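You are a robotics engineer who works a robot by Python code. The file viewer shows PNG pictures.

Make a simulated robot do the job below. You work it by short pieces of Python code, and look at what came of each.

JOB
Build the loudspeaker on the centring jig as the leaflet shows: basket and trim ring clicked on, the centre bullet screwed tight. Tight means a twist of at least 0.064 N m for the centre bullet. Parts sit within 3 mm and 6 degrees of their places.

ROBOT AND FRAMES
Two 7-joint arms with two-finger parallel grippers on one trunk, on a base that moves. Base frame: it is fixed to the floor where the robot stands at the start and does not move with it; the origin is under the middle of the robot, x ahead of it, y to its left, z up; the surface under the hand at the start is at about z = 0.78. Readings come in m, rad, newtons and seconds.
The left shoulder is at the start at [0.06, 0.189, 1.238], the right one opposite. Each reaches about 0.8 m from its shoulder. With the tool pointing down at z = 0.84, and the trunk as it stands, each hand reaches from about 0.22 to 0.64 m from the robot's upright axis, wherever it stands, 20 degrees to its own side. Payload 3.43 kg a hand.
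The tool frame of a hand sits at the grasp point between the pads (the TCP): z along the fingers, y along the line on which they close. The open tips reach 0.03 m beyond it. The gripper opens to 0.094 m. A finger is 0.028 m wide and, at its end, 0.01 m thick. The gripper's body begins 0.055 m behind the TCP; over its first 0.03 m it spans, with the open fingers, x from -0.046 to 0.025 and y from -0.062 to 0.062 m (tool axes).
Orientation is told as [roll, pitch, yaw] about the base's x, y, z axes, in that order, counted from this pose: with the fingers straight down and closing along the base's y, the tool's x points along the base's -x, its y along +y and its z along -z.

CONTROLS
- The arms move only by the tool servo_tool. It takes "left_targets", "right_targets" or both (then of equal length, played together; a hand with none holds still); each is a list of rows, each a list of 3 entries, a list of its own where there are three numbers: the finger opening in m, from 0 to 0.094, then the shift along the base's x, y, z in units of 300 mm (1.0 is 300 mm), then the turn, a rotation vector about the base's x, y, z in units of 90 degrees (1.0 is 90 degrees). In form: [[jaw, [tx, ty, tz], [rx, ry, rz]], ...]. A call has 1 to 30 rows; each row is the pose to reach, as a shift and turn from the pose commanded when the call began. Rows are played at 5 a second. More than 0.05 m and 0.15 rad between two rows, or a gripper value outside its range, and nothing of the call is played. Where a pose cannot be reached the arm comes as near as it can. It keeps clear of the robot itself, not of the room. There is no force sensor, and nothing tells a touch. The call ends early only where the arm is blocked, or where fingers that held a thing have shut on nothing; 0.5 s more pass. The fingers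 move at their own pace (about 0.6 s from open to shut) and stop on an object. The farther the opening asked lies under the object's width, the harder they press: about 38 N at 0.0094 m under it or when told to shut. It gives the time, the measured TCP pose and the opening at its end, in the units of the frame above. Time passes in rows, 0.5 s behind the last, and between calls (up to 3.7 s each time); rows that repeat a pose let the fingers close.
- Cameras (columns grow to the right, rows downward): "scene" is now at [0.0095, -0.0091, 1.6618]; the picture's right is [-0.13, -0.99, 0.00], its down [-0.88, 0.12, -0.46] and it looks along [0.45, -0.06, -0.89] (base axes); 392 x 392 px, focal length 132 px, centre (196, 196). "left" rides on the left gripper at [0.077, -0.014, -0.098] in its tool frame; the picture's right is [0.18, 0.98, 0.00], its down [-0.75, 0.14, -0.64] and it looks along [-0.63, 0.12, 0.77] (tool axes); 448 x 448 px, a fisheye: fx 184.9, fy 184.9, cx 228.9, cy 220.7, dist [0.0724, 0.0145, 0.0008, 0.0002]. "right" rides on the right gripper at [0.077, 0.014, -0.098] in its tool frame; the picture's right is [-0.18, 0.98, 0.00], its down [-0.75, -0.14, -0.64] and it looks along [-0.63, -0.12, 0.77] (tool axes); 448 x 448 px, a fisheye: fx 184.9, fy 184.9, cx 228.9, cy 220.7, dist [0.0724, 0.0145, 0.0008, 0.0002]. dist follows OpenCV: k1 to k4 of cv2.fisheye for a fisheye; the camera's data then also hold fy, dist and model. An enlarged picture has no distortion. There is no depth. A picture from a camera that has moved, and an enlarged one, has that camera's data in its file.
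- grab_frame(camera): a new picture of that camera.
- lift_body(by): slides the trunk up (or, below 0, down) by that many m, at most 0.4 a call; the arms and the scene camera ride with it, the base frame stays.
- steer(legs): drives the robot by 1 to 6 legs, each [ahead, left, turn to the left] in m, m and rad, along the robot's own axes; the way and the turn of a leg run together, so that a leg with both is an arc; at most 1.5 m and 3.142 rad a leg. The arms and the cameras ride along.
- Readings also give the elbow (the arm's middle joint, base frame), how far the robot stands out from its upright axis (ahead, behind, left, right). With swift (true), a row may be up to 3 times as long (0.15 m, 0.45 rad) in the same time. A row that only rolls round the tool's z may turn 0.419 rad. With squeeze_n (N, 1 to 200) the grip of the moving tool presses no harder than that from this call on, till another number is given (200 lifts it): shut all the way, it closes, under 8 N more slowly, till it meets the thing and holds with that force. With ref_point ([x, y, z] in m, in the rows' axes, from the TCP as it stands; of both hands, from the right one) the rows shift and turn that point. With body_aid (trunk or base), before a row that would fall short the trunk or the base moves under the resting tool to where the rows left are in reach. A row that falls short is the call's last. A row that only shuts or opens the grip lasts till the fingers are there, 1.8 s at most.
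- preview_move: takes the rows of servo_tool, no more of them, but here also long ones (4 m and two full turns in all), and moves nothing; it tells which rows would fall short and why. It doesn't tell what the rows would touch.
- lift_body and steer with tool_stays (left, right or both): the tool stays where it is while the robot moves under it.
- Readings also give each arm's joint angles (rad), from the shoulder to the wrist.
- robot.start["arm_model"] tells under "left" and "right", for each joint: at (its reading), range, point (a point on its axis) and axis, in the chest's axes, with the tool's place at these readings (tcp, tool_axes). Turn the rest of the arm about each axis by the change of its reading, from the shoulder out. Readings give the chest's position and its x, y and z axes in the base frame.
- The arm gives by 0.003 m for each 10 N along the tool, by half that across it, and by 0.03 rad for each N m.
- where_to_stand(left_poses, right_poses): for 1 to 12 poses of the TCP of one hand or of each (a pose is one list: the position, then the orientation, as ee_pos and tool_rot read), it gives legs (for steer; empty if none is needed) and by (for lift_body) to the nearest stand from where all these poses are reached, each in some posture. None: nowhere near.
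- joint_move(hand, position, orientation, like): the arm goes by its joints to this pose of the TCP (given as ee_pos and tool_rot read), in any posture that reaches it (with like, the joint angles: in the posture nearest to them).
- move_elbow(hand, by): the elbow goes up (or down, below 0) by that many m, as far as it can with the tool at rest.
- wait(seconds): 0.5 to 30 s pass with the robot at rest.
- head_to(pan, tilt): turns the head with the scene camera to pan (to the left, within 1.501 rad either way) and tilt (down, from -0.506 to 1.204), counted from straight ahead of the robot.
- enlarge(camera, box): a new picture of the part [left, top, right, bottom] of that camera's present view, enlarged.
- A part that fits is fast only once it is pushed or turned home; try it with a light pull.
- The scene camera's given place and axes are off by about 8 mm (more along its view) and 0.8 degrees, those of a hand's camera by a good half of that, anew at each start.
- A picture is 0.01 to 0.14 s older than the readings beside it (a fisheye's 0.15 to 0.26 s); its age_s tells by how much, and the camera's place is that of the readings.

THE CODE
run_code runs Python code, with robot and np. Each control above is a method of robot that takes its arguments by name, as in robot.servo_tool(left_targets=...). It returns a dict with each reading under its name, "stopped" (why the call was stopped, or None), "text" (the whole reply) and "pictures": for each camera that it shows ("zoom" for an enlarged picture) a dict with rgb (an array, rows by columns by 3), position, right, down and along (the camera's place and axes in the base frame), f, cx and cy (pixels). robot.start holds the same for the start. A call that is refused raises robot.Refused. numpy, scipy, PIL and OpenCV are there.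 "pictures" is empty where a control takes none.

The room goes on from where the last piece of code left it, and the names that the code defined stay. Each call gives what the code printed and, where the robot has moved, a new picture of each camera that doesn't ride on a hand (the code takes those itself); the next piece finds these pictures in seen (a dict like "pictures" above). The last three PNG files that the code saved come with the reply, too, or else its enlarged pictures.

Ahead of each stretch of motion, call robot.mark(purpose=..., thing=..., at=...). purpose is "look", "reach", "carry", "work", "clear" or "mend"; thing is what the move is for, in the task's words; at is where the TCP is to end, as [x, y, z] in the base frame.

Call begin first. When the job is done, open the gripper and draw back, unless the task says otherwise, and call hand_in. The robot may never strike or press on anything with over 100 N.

Request:
begin()

```text
The code runs in /workdir/runs/start0.
time: 0.0
left_ee_pos: [0.3888, 0.1394, 1.1237]
left_tool_rot: [0.0, 0.001, 0.0]
left_finger_gap: 0.0939
left_joint angles: [-0.15, 0.194, 0.293, 1.976, 0.0, 0.679, 0.15]
left_elbow: [0.1953, 0.1672, 1.519]
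right_ee_pos: [0.329, -0.1202, 1.1203]
right_tool_rot: [0.0, 0.002, 0.001]
right_finger_gap: 0.094
right_joint angles: [-0.251, 0.063, 0.298, 2.197, 0.0, 0.583, 0.251]
right_elbow: [0.155, -0.1654, 1.5316]
trunk travel left (down, up): [-0.81, 0.18]
robot x, y, heading: [-0.0006, 0.0002, 0.001]
stands out: [0.437, 0.23, 0.263, 0.269]
chest position: [0.0017, 0.0005, 1.2383]
chest axes: [[1.0, 0.0, -0.0011], [0.0, 1.0, 0.0], [0.0011, 0.0, 1.0]]
head pan, tilt: [-0.134, 1.094]
at 0 s; pictures: scene
```

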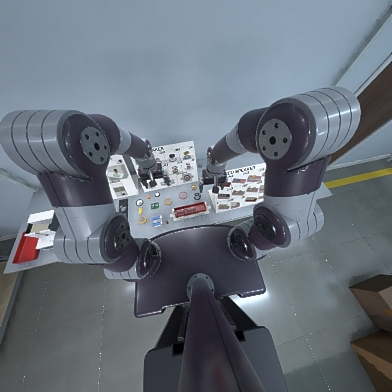

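```python
from PIL import Image
import cv2
print(robot.start.keys())
print(robot.start["arm_model"])
def save(p,name,scale=1):
    im=Image.fromarray(p['rgb'])
    if scale!=1: im=im.resize((int(im.width*scale),int(im.height*scale)),Image.LANCZOS)
    im.save(name)
r=robot.enlarge(camera="scene",box=[120,130,230,240])
print(r['text'])
p=r['pictures']['zoom']; print({k:v for k,v in p.items() if k!='rgb'},p['rgb'].shape)
save(p,'a.png',2)
for c in ['left','right']:
    r=robot.grab_frame(camera=c); p=r['pictures'][c]; print({k:v for k,v in p.items() if k!='rgb'}); save(p,c+'.png',2)
```

```text
dict_keys(['stopped', 'text', 'time', 'left_ee_pos', 'left_tool_rot', 'left_finger_gap', 'left_joint angles', 'left_elbow', 'right_ee_pos', 'right_tool_rot', 'right_finger_gap', 'right_joint angles', 'right_elbow', 'trunk travel left (down, up)', 'robot x, y, heading', 'stands out', 'chest position', 'chest axes', 'head pan, tilt', 'pictures', 'arm_model'])
{'left': {'at': [-0.15045, 0.19426, 0.29304, 1.97501, 0.0, 0.67928, 0.15027], 'range': [[-2.25147, 2.25147], [-0.31416, 2.70526], [-0.45379, 1.65806], [0.03491, 2.56563], [-2.86234, 2.86234], [-2.00713, 0.95993], [-3.00197, 3.00197]], 'point': [[0.0588, 0.1888, -0.0995], [0.0587, 0.1888, 0.0005], [0.0888, 0.1842, 0.1563], [0.1925, 0.1685, 0.2804], [0.273, 0.1563, 0.235], [0.3874, 0.139, 0.092], [0.3874, 0.139, 0.022]], 'axis': [[-0.0011, 0.0, 1.0], [0.1498, 0.9887, 0.0002], [0.1498, 0.9887, 0.0002], [0.1498, 0.9887, 0.0002], [-0.622, 0.0941, 0.7774], [0.1498, 0.9887, 0.0002], [-0.001, 0.0, 1.0]], 'slides': [False, False, False, False, False, False, False], 'tcp': [0.3876, 0.139, -0.113], 'tool_axes': [[-1.0, 0.0001, -0.001], [0.0001, 1.0, 0.0], [0.001, 0.0, -1.0]]}, 'right': {'at': [-0.25098, 0.06353, 0.2988, 2.19719, -0.00017,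 0.58224, 0.25115], 'range': [[-2.25147, 2.25147], [-0.31416, 2.70526], [-0.45379, 1.65806], [0.03491, 2.56563], [-2.86234, 2.86234], [-2.00713, 0.95993], [-3.00197, 3.00197]], 'point': [[0.0588, -0.1889, -0.0995], [0.0587, -0.1889, 0.0005], [0.0683, -0.1864, 0.1589], [0.154, -0.1644, 0.2952], [0.2282, -0.1453, 0.242], [0.3264, -0.1202, 0.0885], [0.3264, -0.1202, 0.0185]], 'axis': [[0.0011, 0.0, -1.0], [-0.2484, 0.9687, -0.0002], [-0.2484, 0.9687, -0.0002], [-0.2484, 0.9687, -0.0002], [0.5336, 0.1366, -0.8347], [-0.2485, 0.9686, -0.0003], [0.001, 0.0, -1.0]], 'slides': [False, False, False, False, False, False, False], 'tcp': [0.3266, -0.1202, -0.1165], 'tool_axes': [[-1.0, 0.0, -0.001], [0.0, 1.0, 0.0], [0.001, 0.0, -1.0]]}}
3.56 times; it has an f, cx and cy of its own
{'position': array([ 0.0095, -0.0091,  1.6618]), 'right': array([-1.342e-01, -9.910e-01,  2.000e-04]), 'down': array([-0.8814,  0.1193, -0.4571]), 'along': array([ 0.4529, -0.0615, -0.8894]), 'f': 469.4, 'cx': 270.8, 'cy': 235.2, 'age_s': 0.037} (392, 392, 3)
{'position': array([0.3149, 0.1257, 1.2214]), 'right': array([-1.856e-01,  9.826e-01,  3.000e-04]), 'down': array([0.754 , 0.1422, 0.6412]), 'along': array([ 0.6301,  0.1192, -0.7673]), 'f': 184.9, 'cx': 228.9, 'cy': 220.7, 'fy': 184.9, 'dist': array([0.0724, 0.0145, 0.0008, 0.0002]), 'model': 'fisheye', 'age_s': 0.257}
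{'position': array([ 0.2524, -0.1056,  1.2187]), 'right': array([ 0.1847,  0.9828, -0.0016]), 'down': array([ 0.7542, -0.1408,  0.6413]), 'along': array([ 0.6301, -0.1197, -0.7673]), 'f': 184.9, 'cx': 228.9, 'cy': 220.7, 'fy': 184.9, 'dist': array([0.0724, 0.0145, 0.0008, 0.0002]), 'model': 'fisheye', 'age_s': 0.215}
at 0 s; pictures: a.png, left.png, right.png
```

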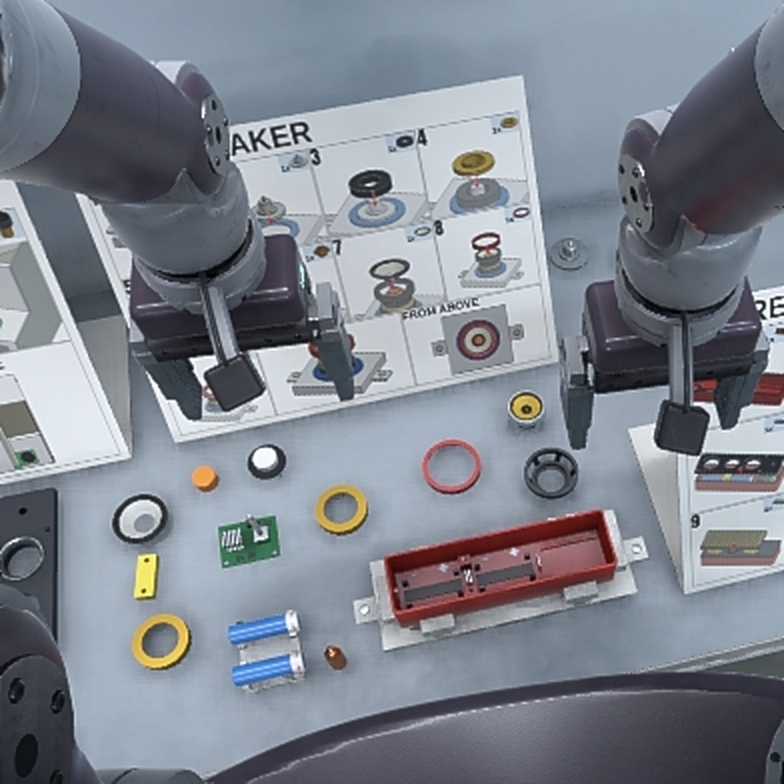

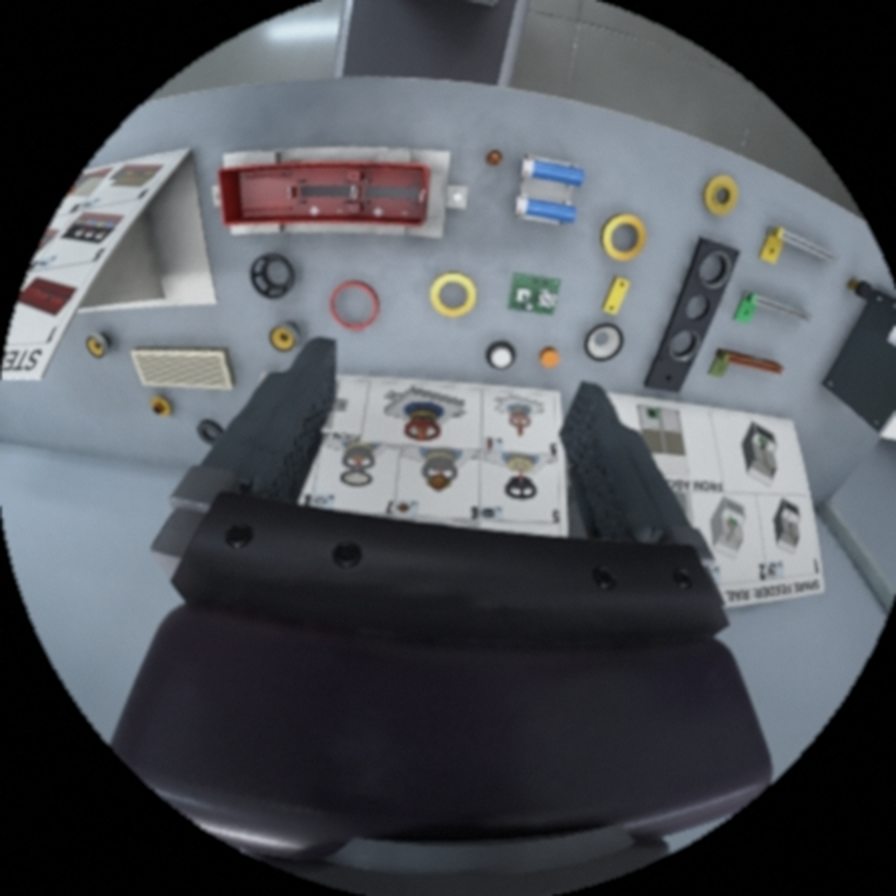

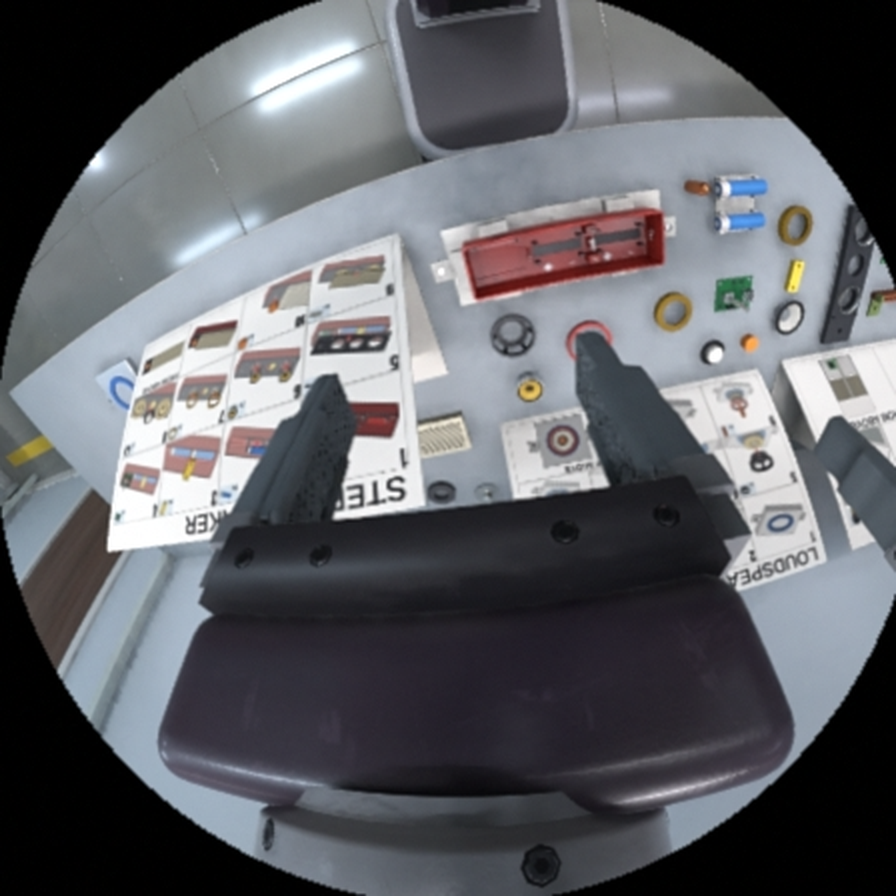

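```python
def Z(cam,box,name=None,scale=2,rot=False):
    r=robot.enlarge(camera=cam,box=list(box)); p=r['pictures']['zoom']
    if name:
        im=Image.fromarray(p['rgb'])
        im=im.resize((int(im.width*scale),int(im.height*scale)),Image.BICUBIC)
        if rot: im=im.rotate(180)
        im.save(name)
    return p
p=Z('scene',[135,135,200,200],'a.png',3)
p=Z('scene',[195,140,295,240],'b.png',2.5)
p=Z('scene',[280,140,360,220],'c.png',2)
```

```text
at 0 s; pictures: a.png, b.png, c.png
```

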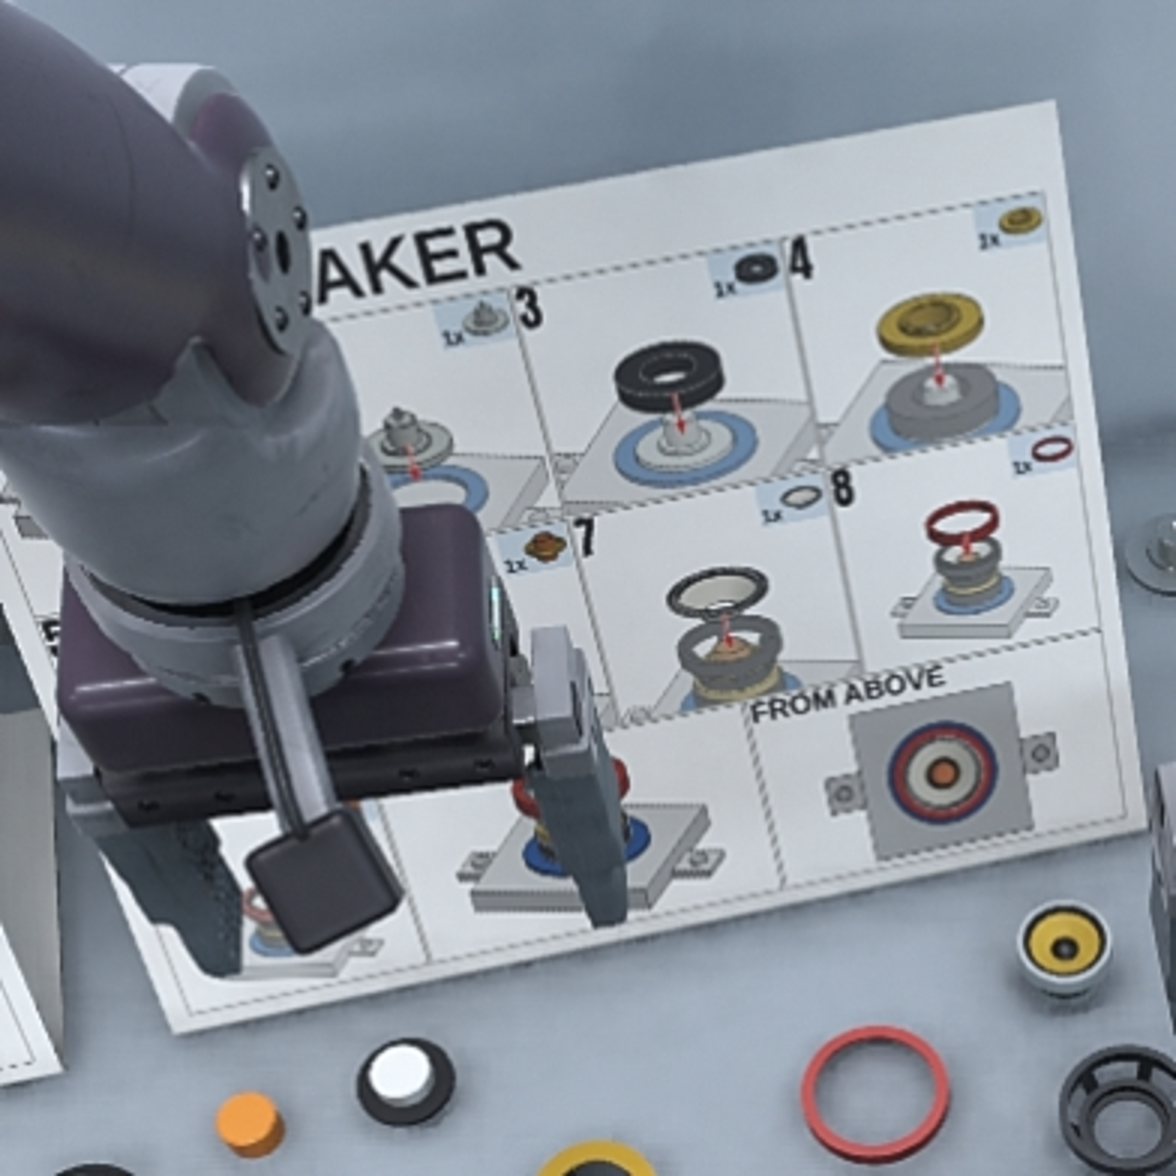

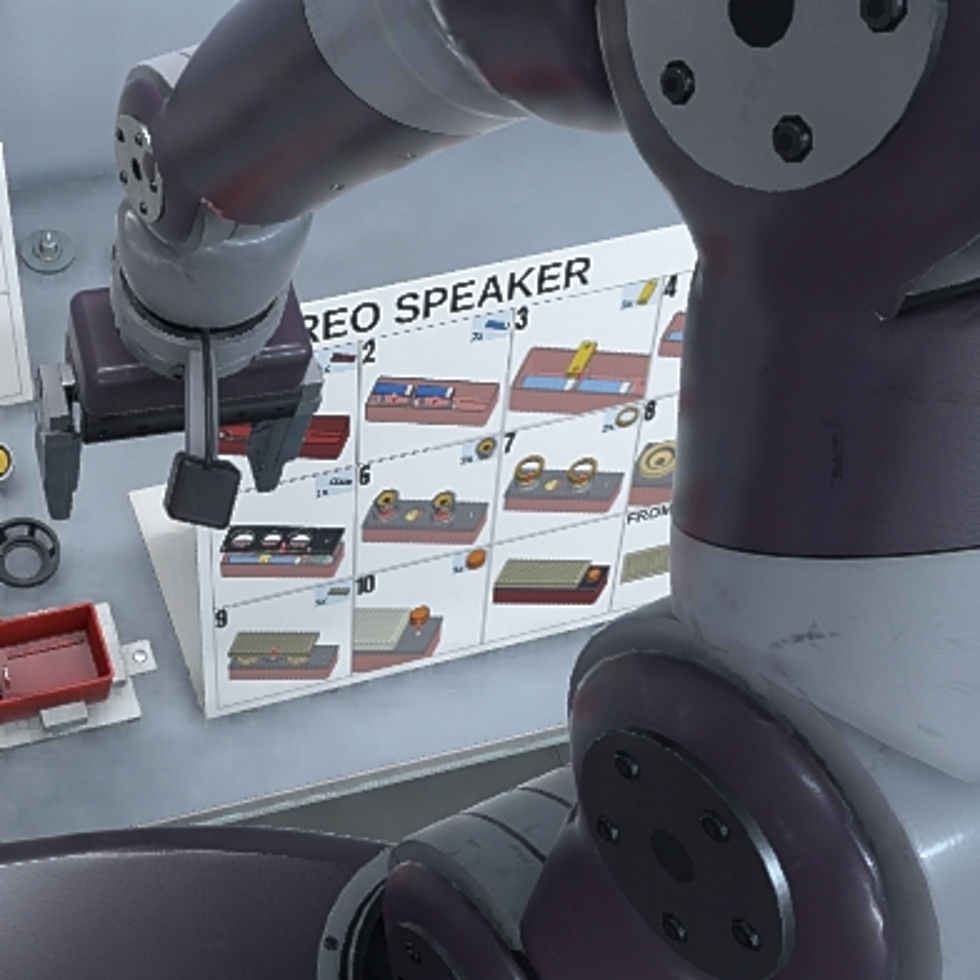

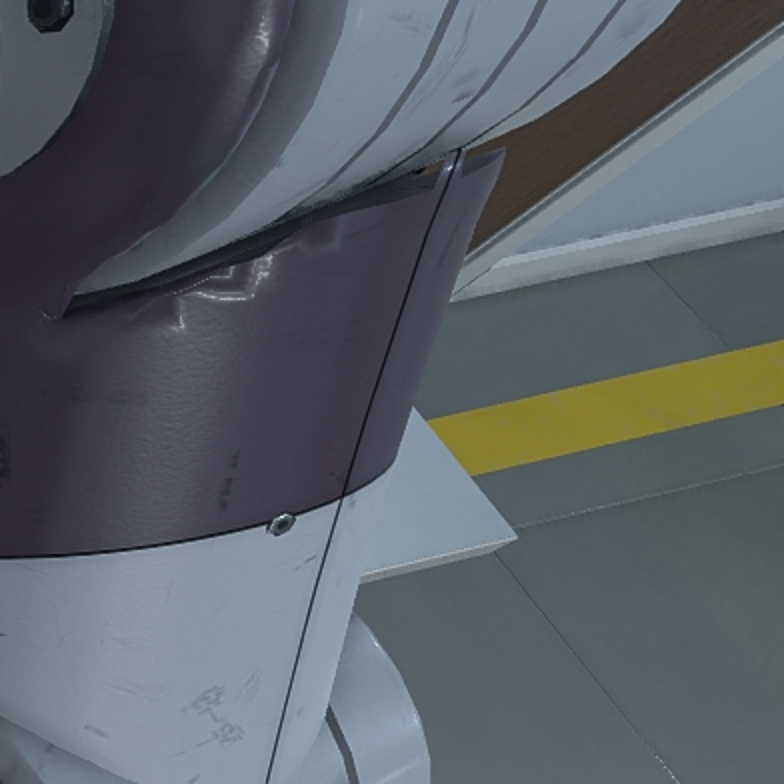

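```python
p=Z('left',[150,160,290,300],'a.png',2.5,True)
p=Z('right',[320,180,430,290],'b.png',2.5,True)
p=Z('right',[20,150,110,240],'c.png',2,True)
```

```text
at 0 s; pictures: a.png, b.png, c.png
```

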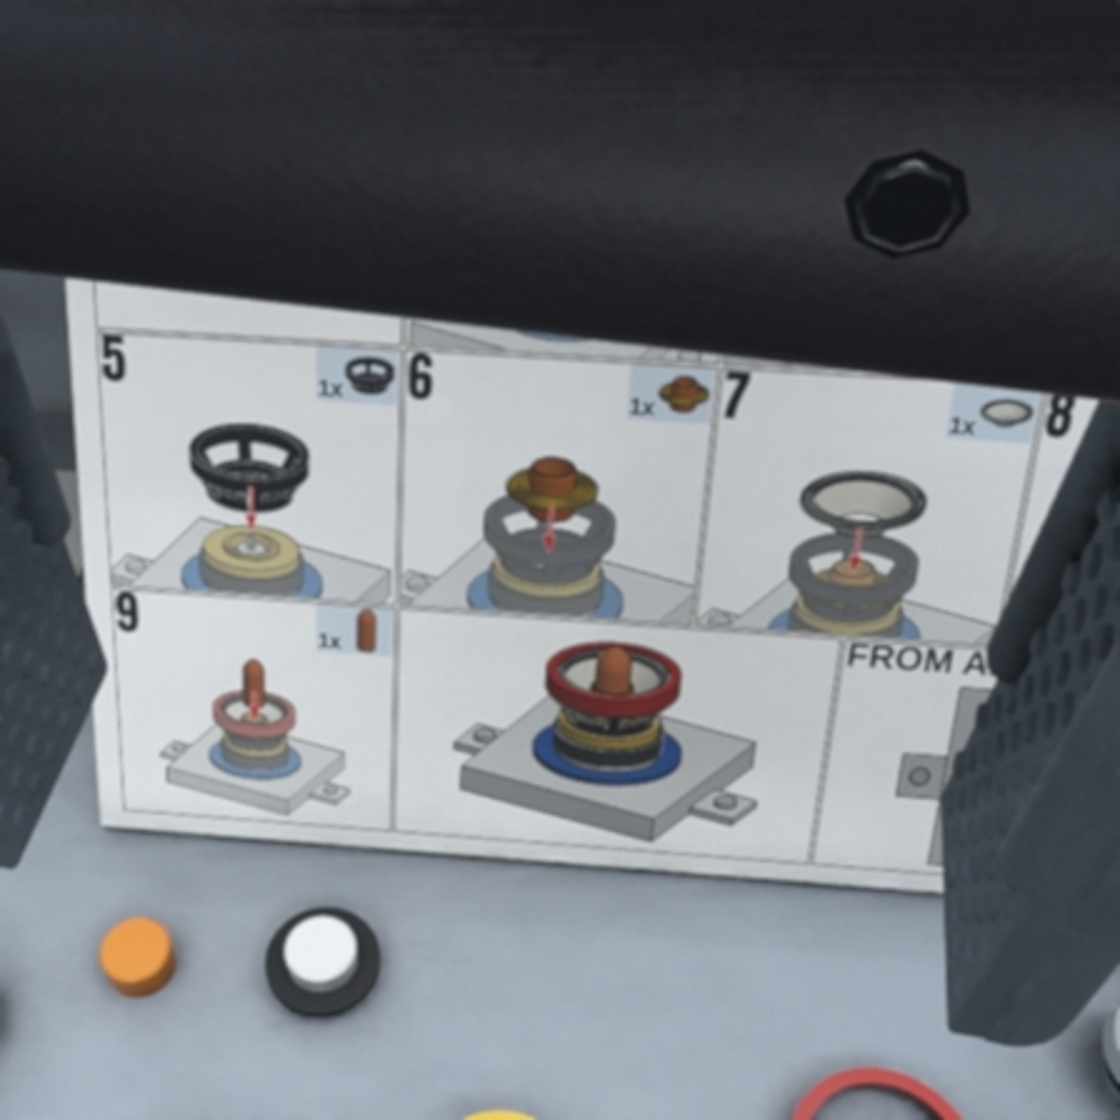

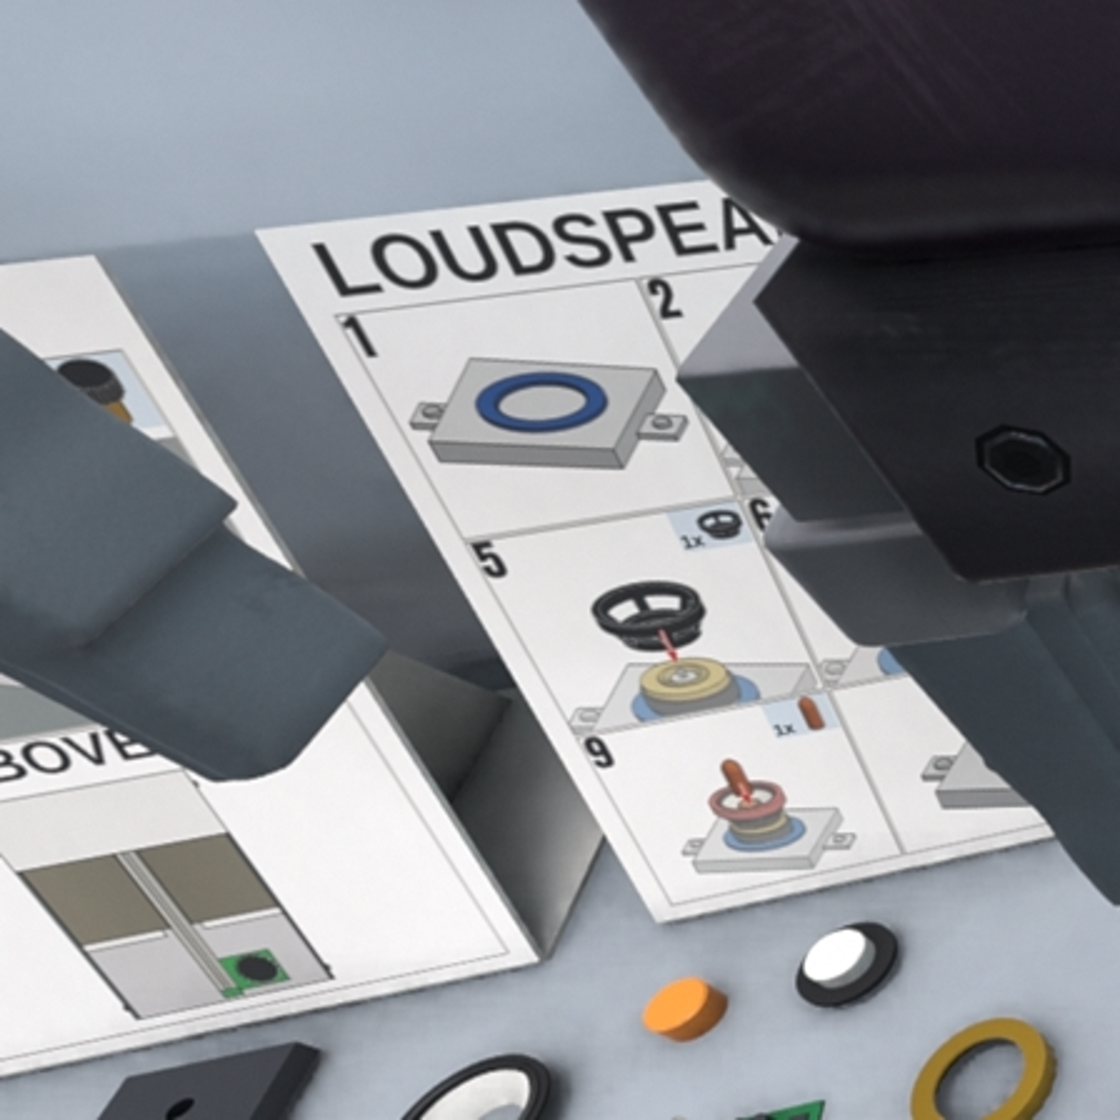

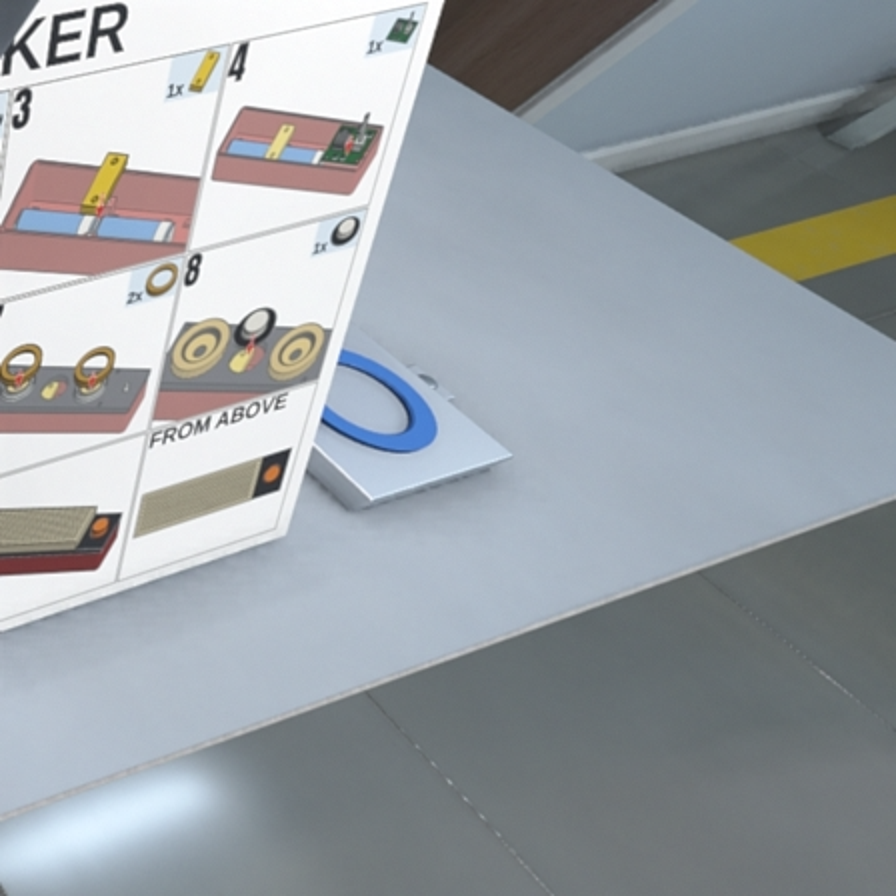

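```python
p=Z('left',[30,120,160,250],'a.png',2.5,True)
p=Z('left',[280,70,410,200],'b.png',2.5,True)
p=Z('right',[195,140,315,260],'c.png',2.5,True)
```

```text
at 0 s; pictures: a.png, b.png, c.png
```

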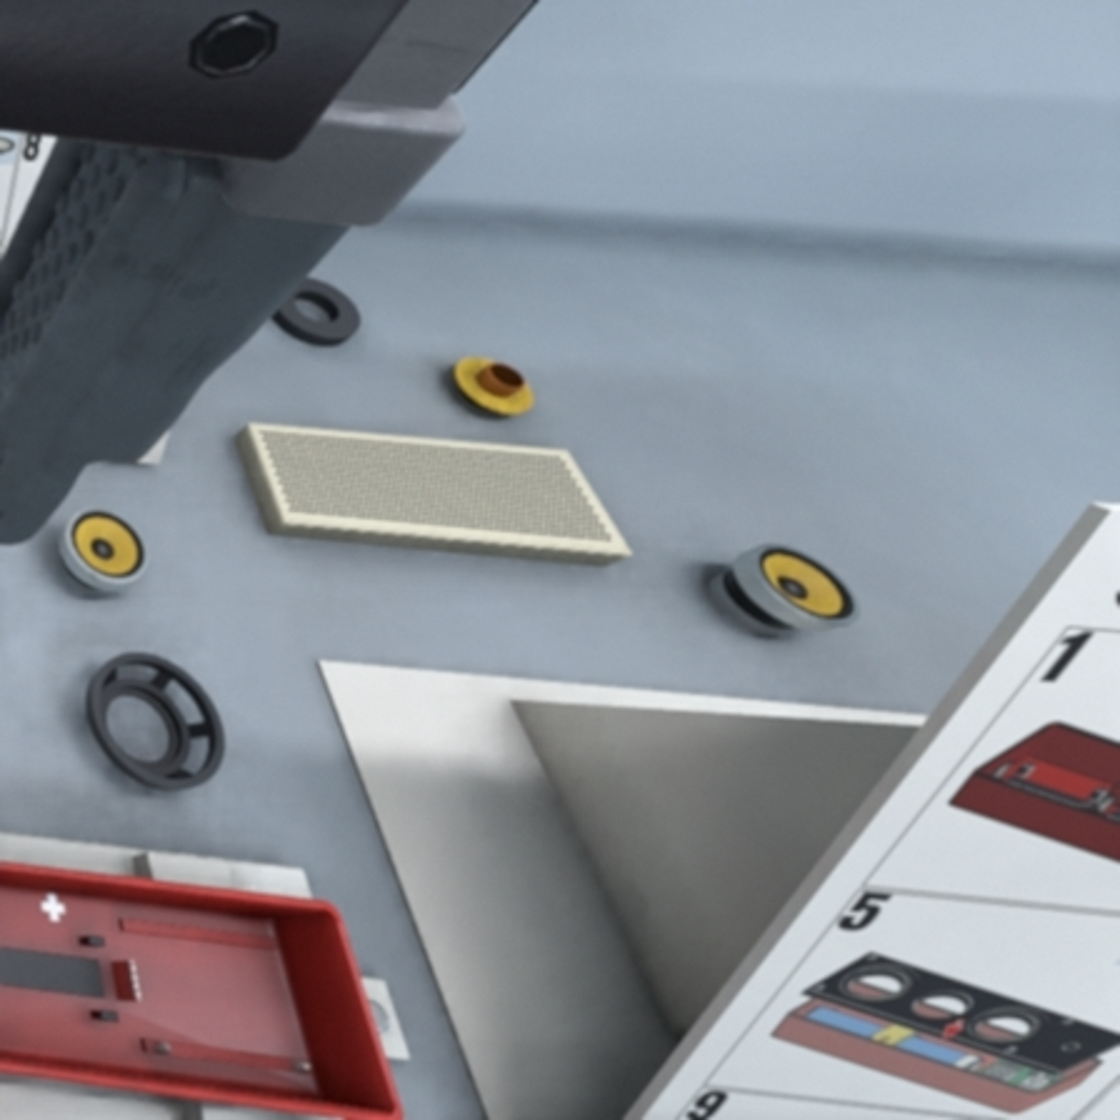

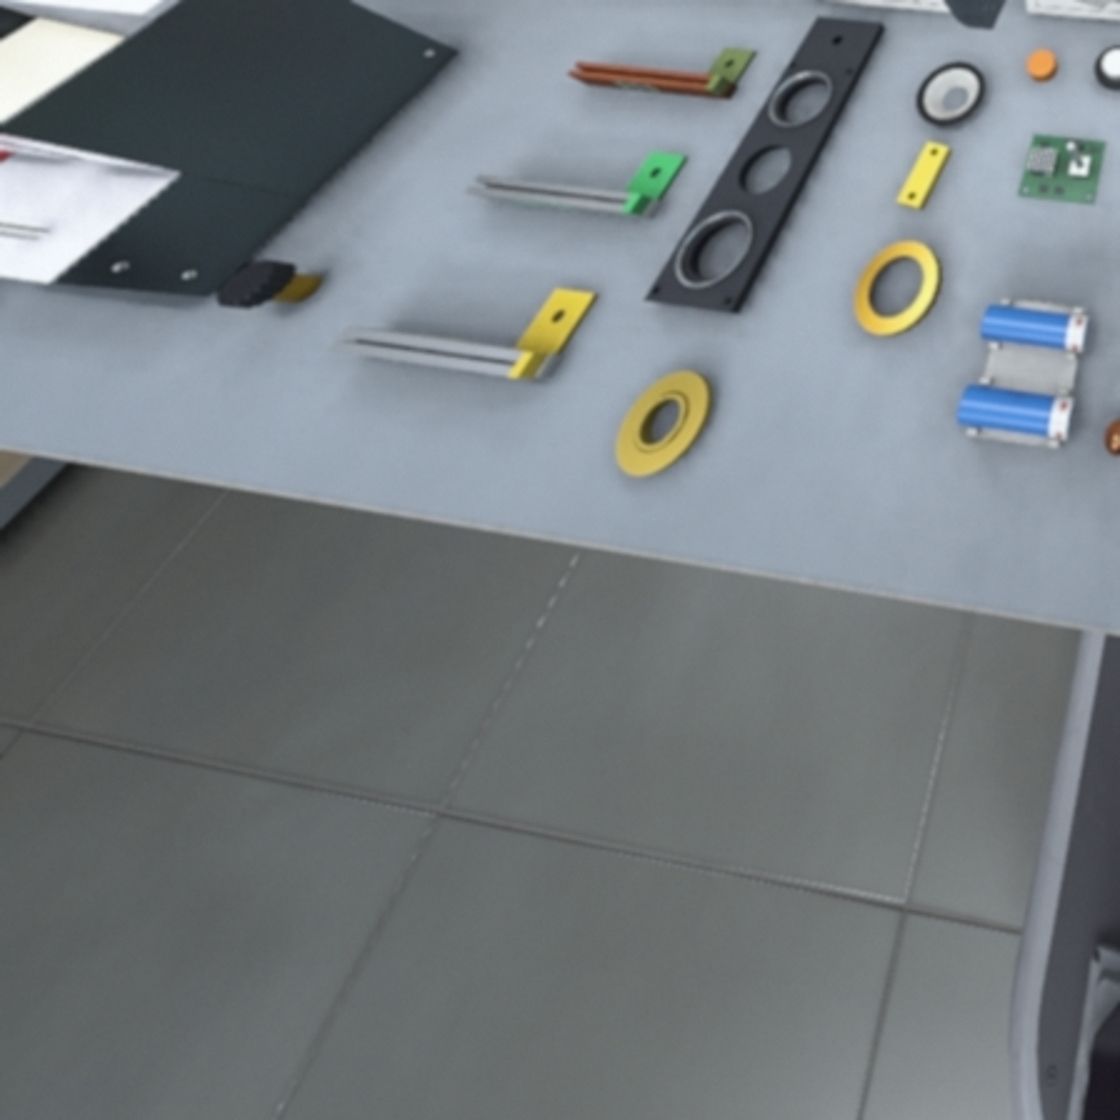

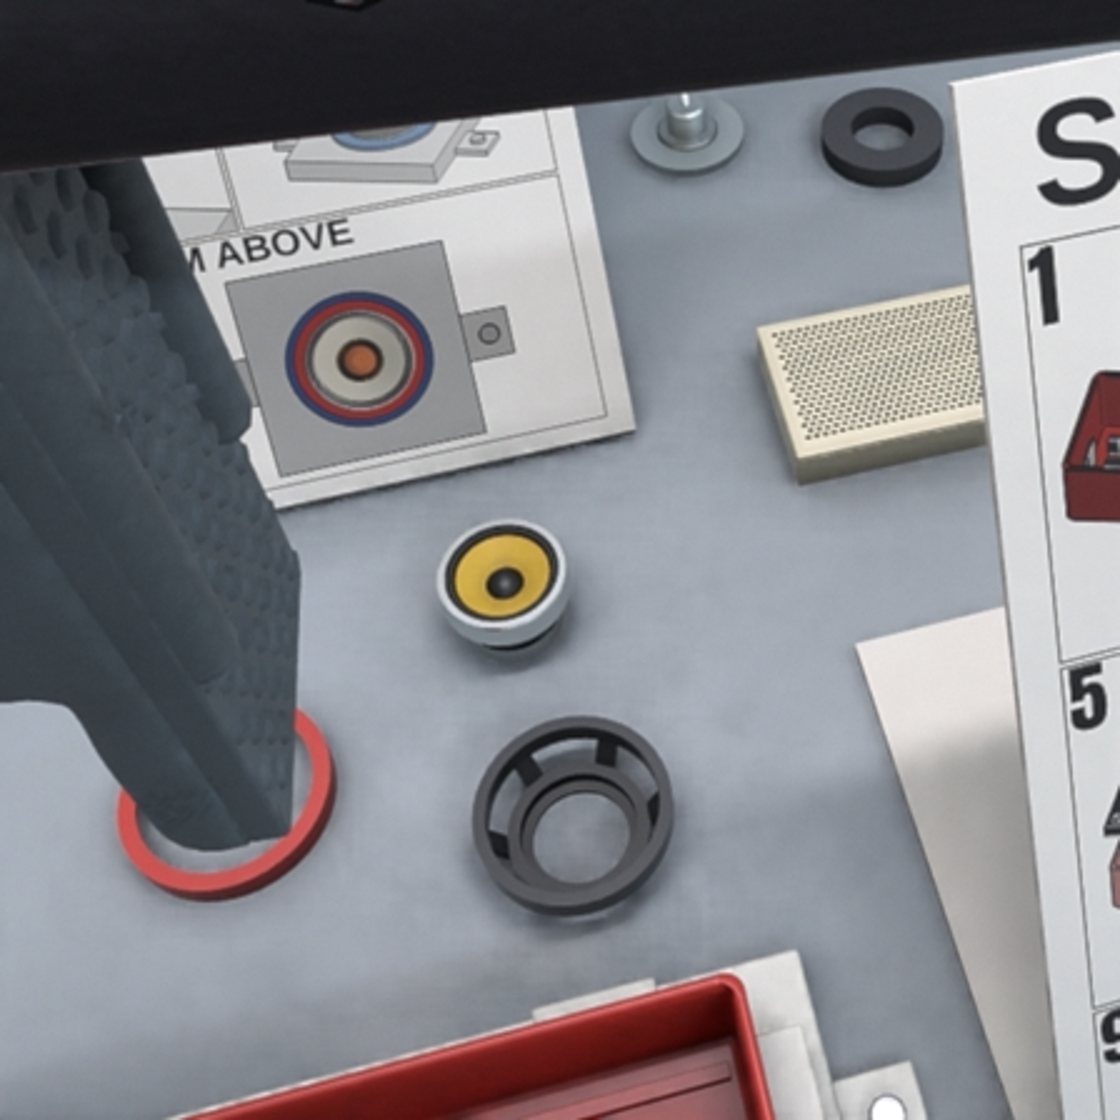

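```python
from scipy.spatial.transform import Rotation as Rot
from scipy.optimize import least_squares
np.set_printoptions(precision=4,suppress=True)
def Rm(p): return np.array([p['right'],p['down'],p['along']]).T
def proj(p,X):
    X=np.atleast_2d(X); c=(X-p['position'])@Rm(p)
    if p.get('model')=='fisheye':
        r=np.hypot(c[:,0],c[:,1])+1e-12; th=np.arctan2(r,c[:,2]); k=p['dist']
        td=th*(1+k[0]*th**2+k[1]*th**4+k[2]*th**6+k[3]*th**8)
        return np.c_[p['cx']+p['f']*td*c[:,0]/r,p['cy']+p['f']*td*c[:,1]/r]
    return np.c_[p['cx']+p['f']*c[:,0]/c[:,2],p['cy']+p['f']*c[:,1]/c[:,2]]
def ray(p,u,v):
    x=(u-p['cx'])/p['f']; y=(v-p['cy'])/p['f']
    if p.get('model')=='fisheye':
        td=np.hypot(x,y)+1e-12; k=p['dist']; th=td
        for i in range(50): th=td/(1+k[0]*th**2+k[1]*th**4+k[2]*th**6+k[3]*th**8)
        d=np.array([np.sin(th)*x/td,np.sin(th)*y/td,np.cos(th)])
    else: d=np.array([x,y,1.])
    d=Rm(p)@d; return d/np.linalg.norm(d)
def onz(p,u,v,z=0.78):
    d=ray(p,u,v); return p['position']+d*(z-p['position'][2])/d[2]
def tri(obs):
    A=np.zeros((3,3));b=np.zeros(3)
    for p,u,v in obs:
        d=ray(p,u,v); M=np.eye(3)-np.outer(d,d); A+=M;b+=M@p['position']
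    X=np.linalg.solve(A,b)
    return X,[float(np.linalg.norm(np.cross(X-p['position'],ray(p,u,v)))) for p,u,v in obs]
def G(c): return robot.grab_frame(camera=c)['pictures'][c]
F0={c:G(c) for c in ['scene','left','right']}
print({k:v for k,v in p.items() if k!='rgb'},p['rgb'].shape)
def top(p,z=0.78,xr=(0.1,1.0),yr=(-1.1,1.0),res=0.0015):
    xs=np.arange(xr[1],xr[0],-res); ys=np.arange(yr[1],yr[0],-res)
    Y,X=np.meshgrid(ys,xs); P=np.c_[X.ravel(),Y.ravel(),np.full(X.size,z)]
    uv=proj(p,P).astype(np.float32)-0.5
    im=cv2.remap(p['rgb'],uv[:,0].reshape(X.shape),uv[:,1].reshape(X.shape),cv2.INTER_CUBIC)
    im=im.copy()
    for x in np.arange(np.ceil(xr[0]*10)/10,xr[1],0.1):
        r=int((xr[1]-x)/res); cv2.line(im,(0,r),(12,r),(255,0,0),1); cv2.putText(im,'%.1f'%x,(14,r+4),0,0.4,(255,0,0),1)
        for y in np.arange(np.ceil(yr[0]*10)/10,yr[1],0.1):
            c=int((yr[1]-y)/res); cv2.circle(im,(c,r),1,(255,0,0),-1)
    for y in np.arange(np.ceil(yr[0]*10)/10,yr[1],0.1):
        c=int((yr[1]-y)/res); cv2.putText(im,'%.1f'%y,(c-12,12),0,0.4,(255,0,0),1)
    return im
for c in F0: Image.fromarray(top(F0[c])).save(c+'.png')
```

```text
{'position': array([ 0.2524, -0.1056,  1.2187]), 'right': array([ 0.1847,  0.9828, -0.0016]), 'down': array([ 0.7542, -0.1408,  0.6413]), 'along': array([ 0.6301, -0.1197, -0.7673]), 'f': 626.3, 'cx': 121.9, 'cy': 305.2, 'age_s': 0.215} (448, 448, 3)
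at 0 s; pictures: scene.png, left.png, right.png
```

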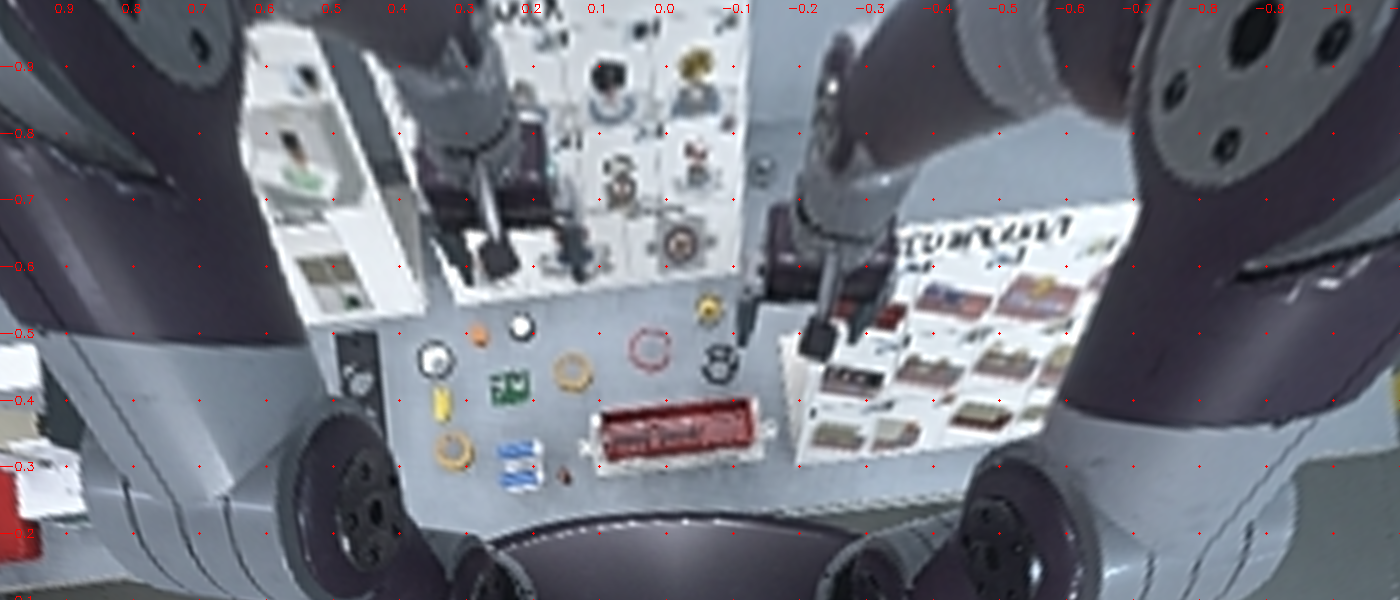

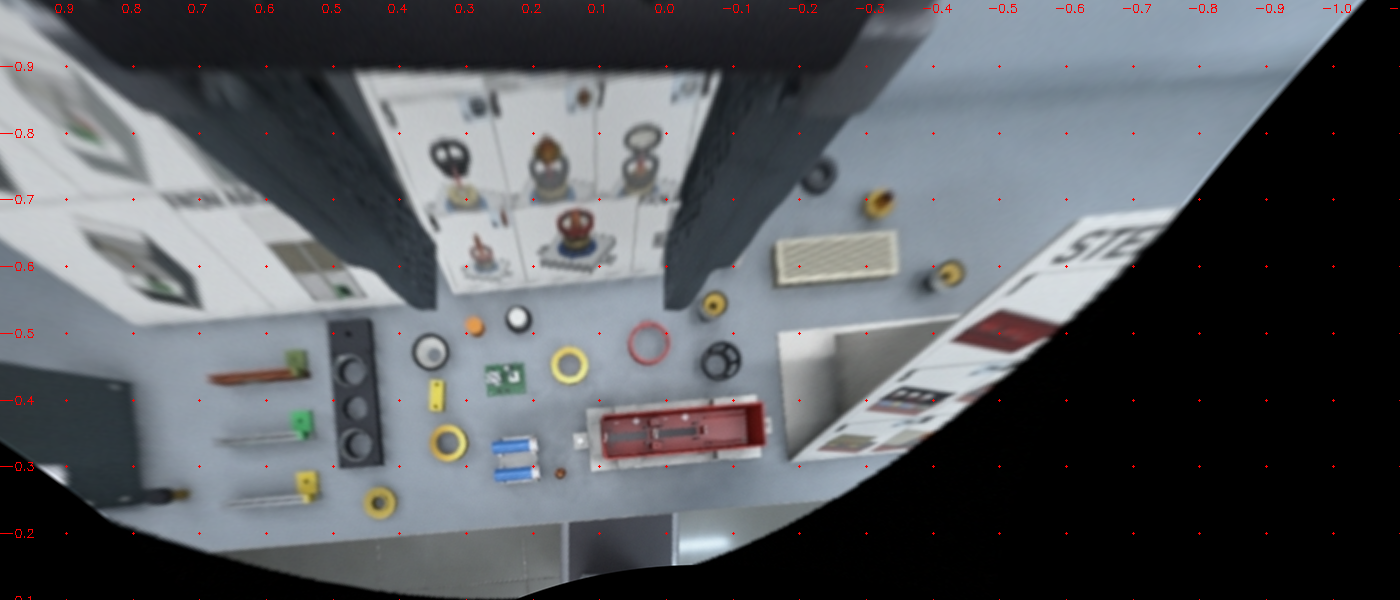

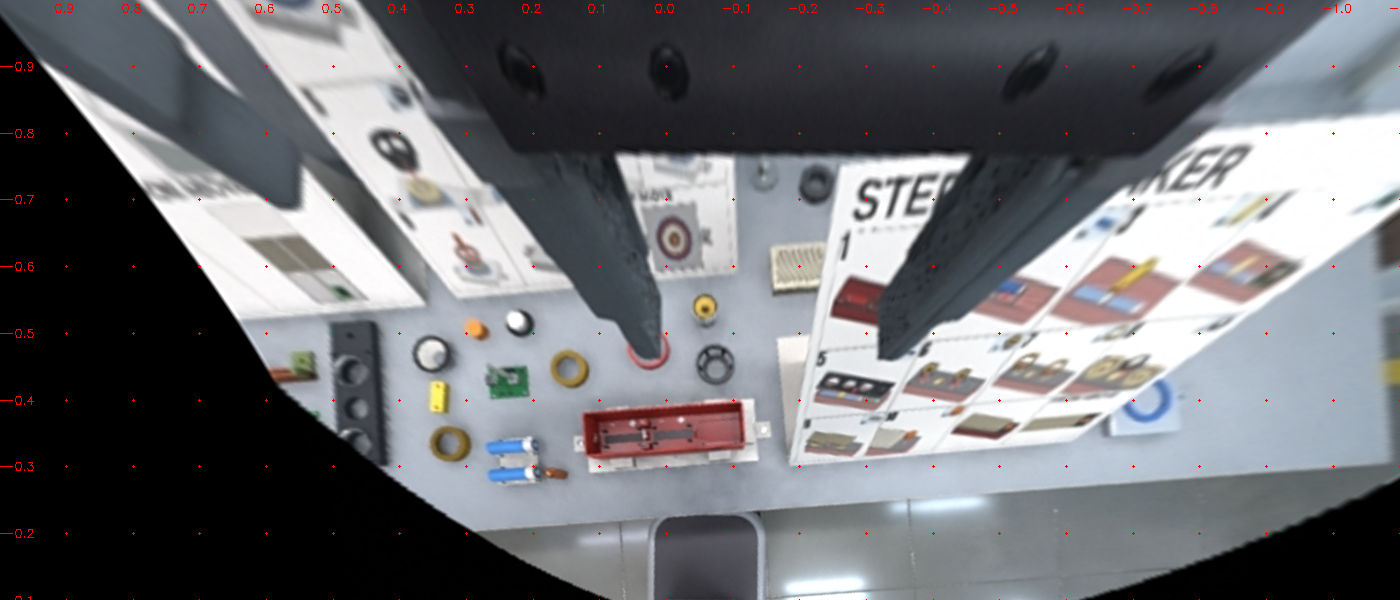

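```python
P0=dict(yoke=[0.73,-0.147,0.79],magnet=[0.72,-0.222,0.785],plate=[0.246,0.427,0.783],basket=[0.449,-0.075,0.79],coil=[0.685,-0.31,0.79],cone=[0.466,0.345,0.785],ring=[0.478,0.025,0.785],bullet=[0.288,0.156,0.795],jig=[0.39,-0.69,0.8])
def ZA(cam,X,half,base=None):
    b=base or G(cam); u,v=proj(b,np.array(X))[0]; W=b['rgb'].shape[0]
    u=float(np.clip(round(u),half,W-half)); v=float(np.clip(round(v),half,W-half))
    return Z(cam,[u-half,v-half,u+half,v+half])
def virt(p,X,size=0.09,n=448,up=(0,0,1)):
    # virtual pinhole looking at X, upright
    X=np.array(X,float); a=X-p['position']; d=np.linalg.norm(a); a/=d
    r=np.cross(a,up); r/=np.linalg.norm(r); dn=np.cross(a,r)
    q=dict(position=p['position'],right=r,down=dn,along=a,f=n*d/size,cx=n/2,cy=n/2)
    U,V=np.meshgrid(np.arange(n)+.5,np.arange(n)+.5)
    D=np.c_[(U.ravel()-n/2)/q['f'],(V.ravel()-n/2)/q['f'],np.ones(n*n)]@Rm(q).T
    uv=proj(p,p['position']+D).astype(np.float32)-0.5
    q['rgb']=cv2.remap(p['rgb'],uv[:,0].reshape(n,n),uv[:,1].reshape(n,n),cv2.INTER_CUBIC)
    return q
def sheet(ims,name,cols=3):
    h=max(i.shape[0] for i in ims); w=max(i.shape[1] for i in ims); rows=-(-len(ims)//cols)
    S=np.zeros((rows*h,cols*w,3),np.uint8)
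    for k,i in enumerate(ims): S[(k//cols)*h:(k//cols)*h+i.shape[0],(k%cols)*w:(k%cols)*w+i.shape[1]]=i
    Image.fromarray(S).save(name)
Z0={}
vis=dict(scene=['yoke','basket','cone','ring','bullet'],left=['magnet','plate','basket','coil','cone','ring','bullet'],right=['yoke','magnet','basket','cone','ring','bullet','jig'])
for c in vis:
    ims=[]
    for k in vis[c]:
        Z0[c,k]=ZA(c,P0[k],{'scene':16}.get(c,24),F0[c])
        ims.append(virt(Z0[c,k],P0[k],0.08 if k!='jig' else 0.16,400)['rgb'])
    sheet(ims,c+'.png')
```

```text
at 0 s; pictures: scene.png, left.png, right.png
```

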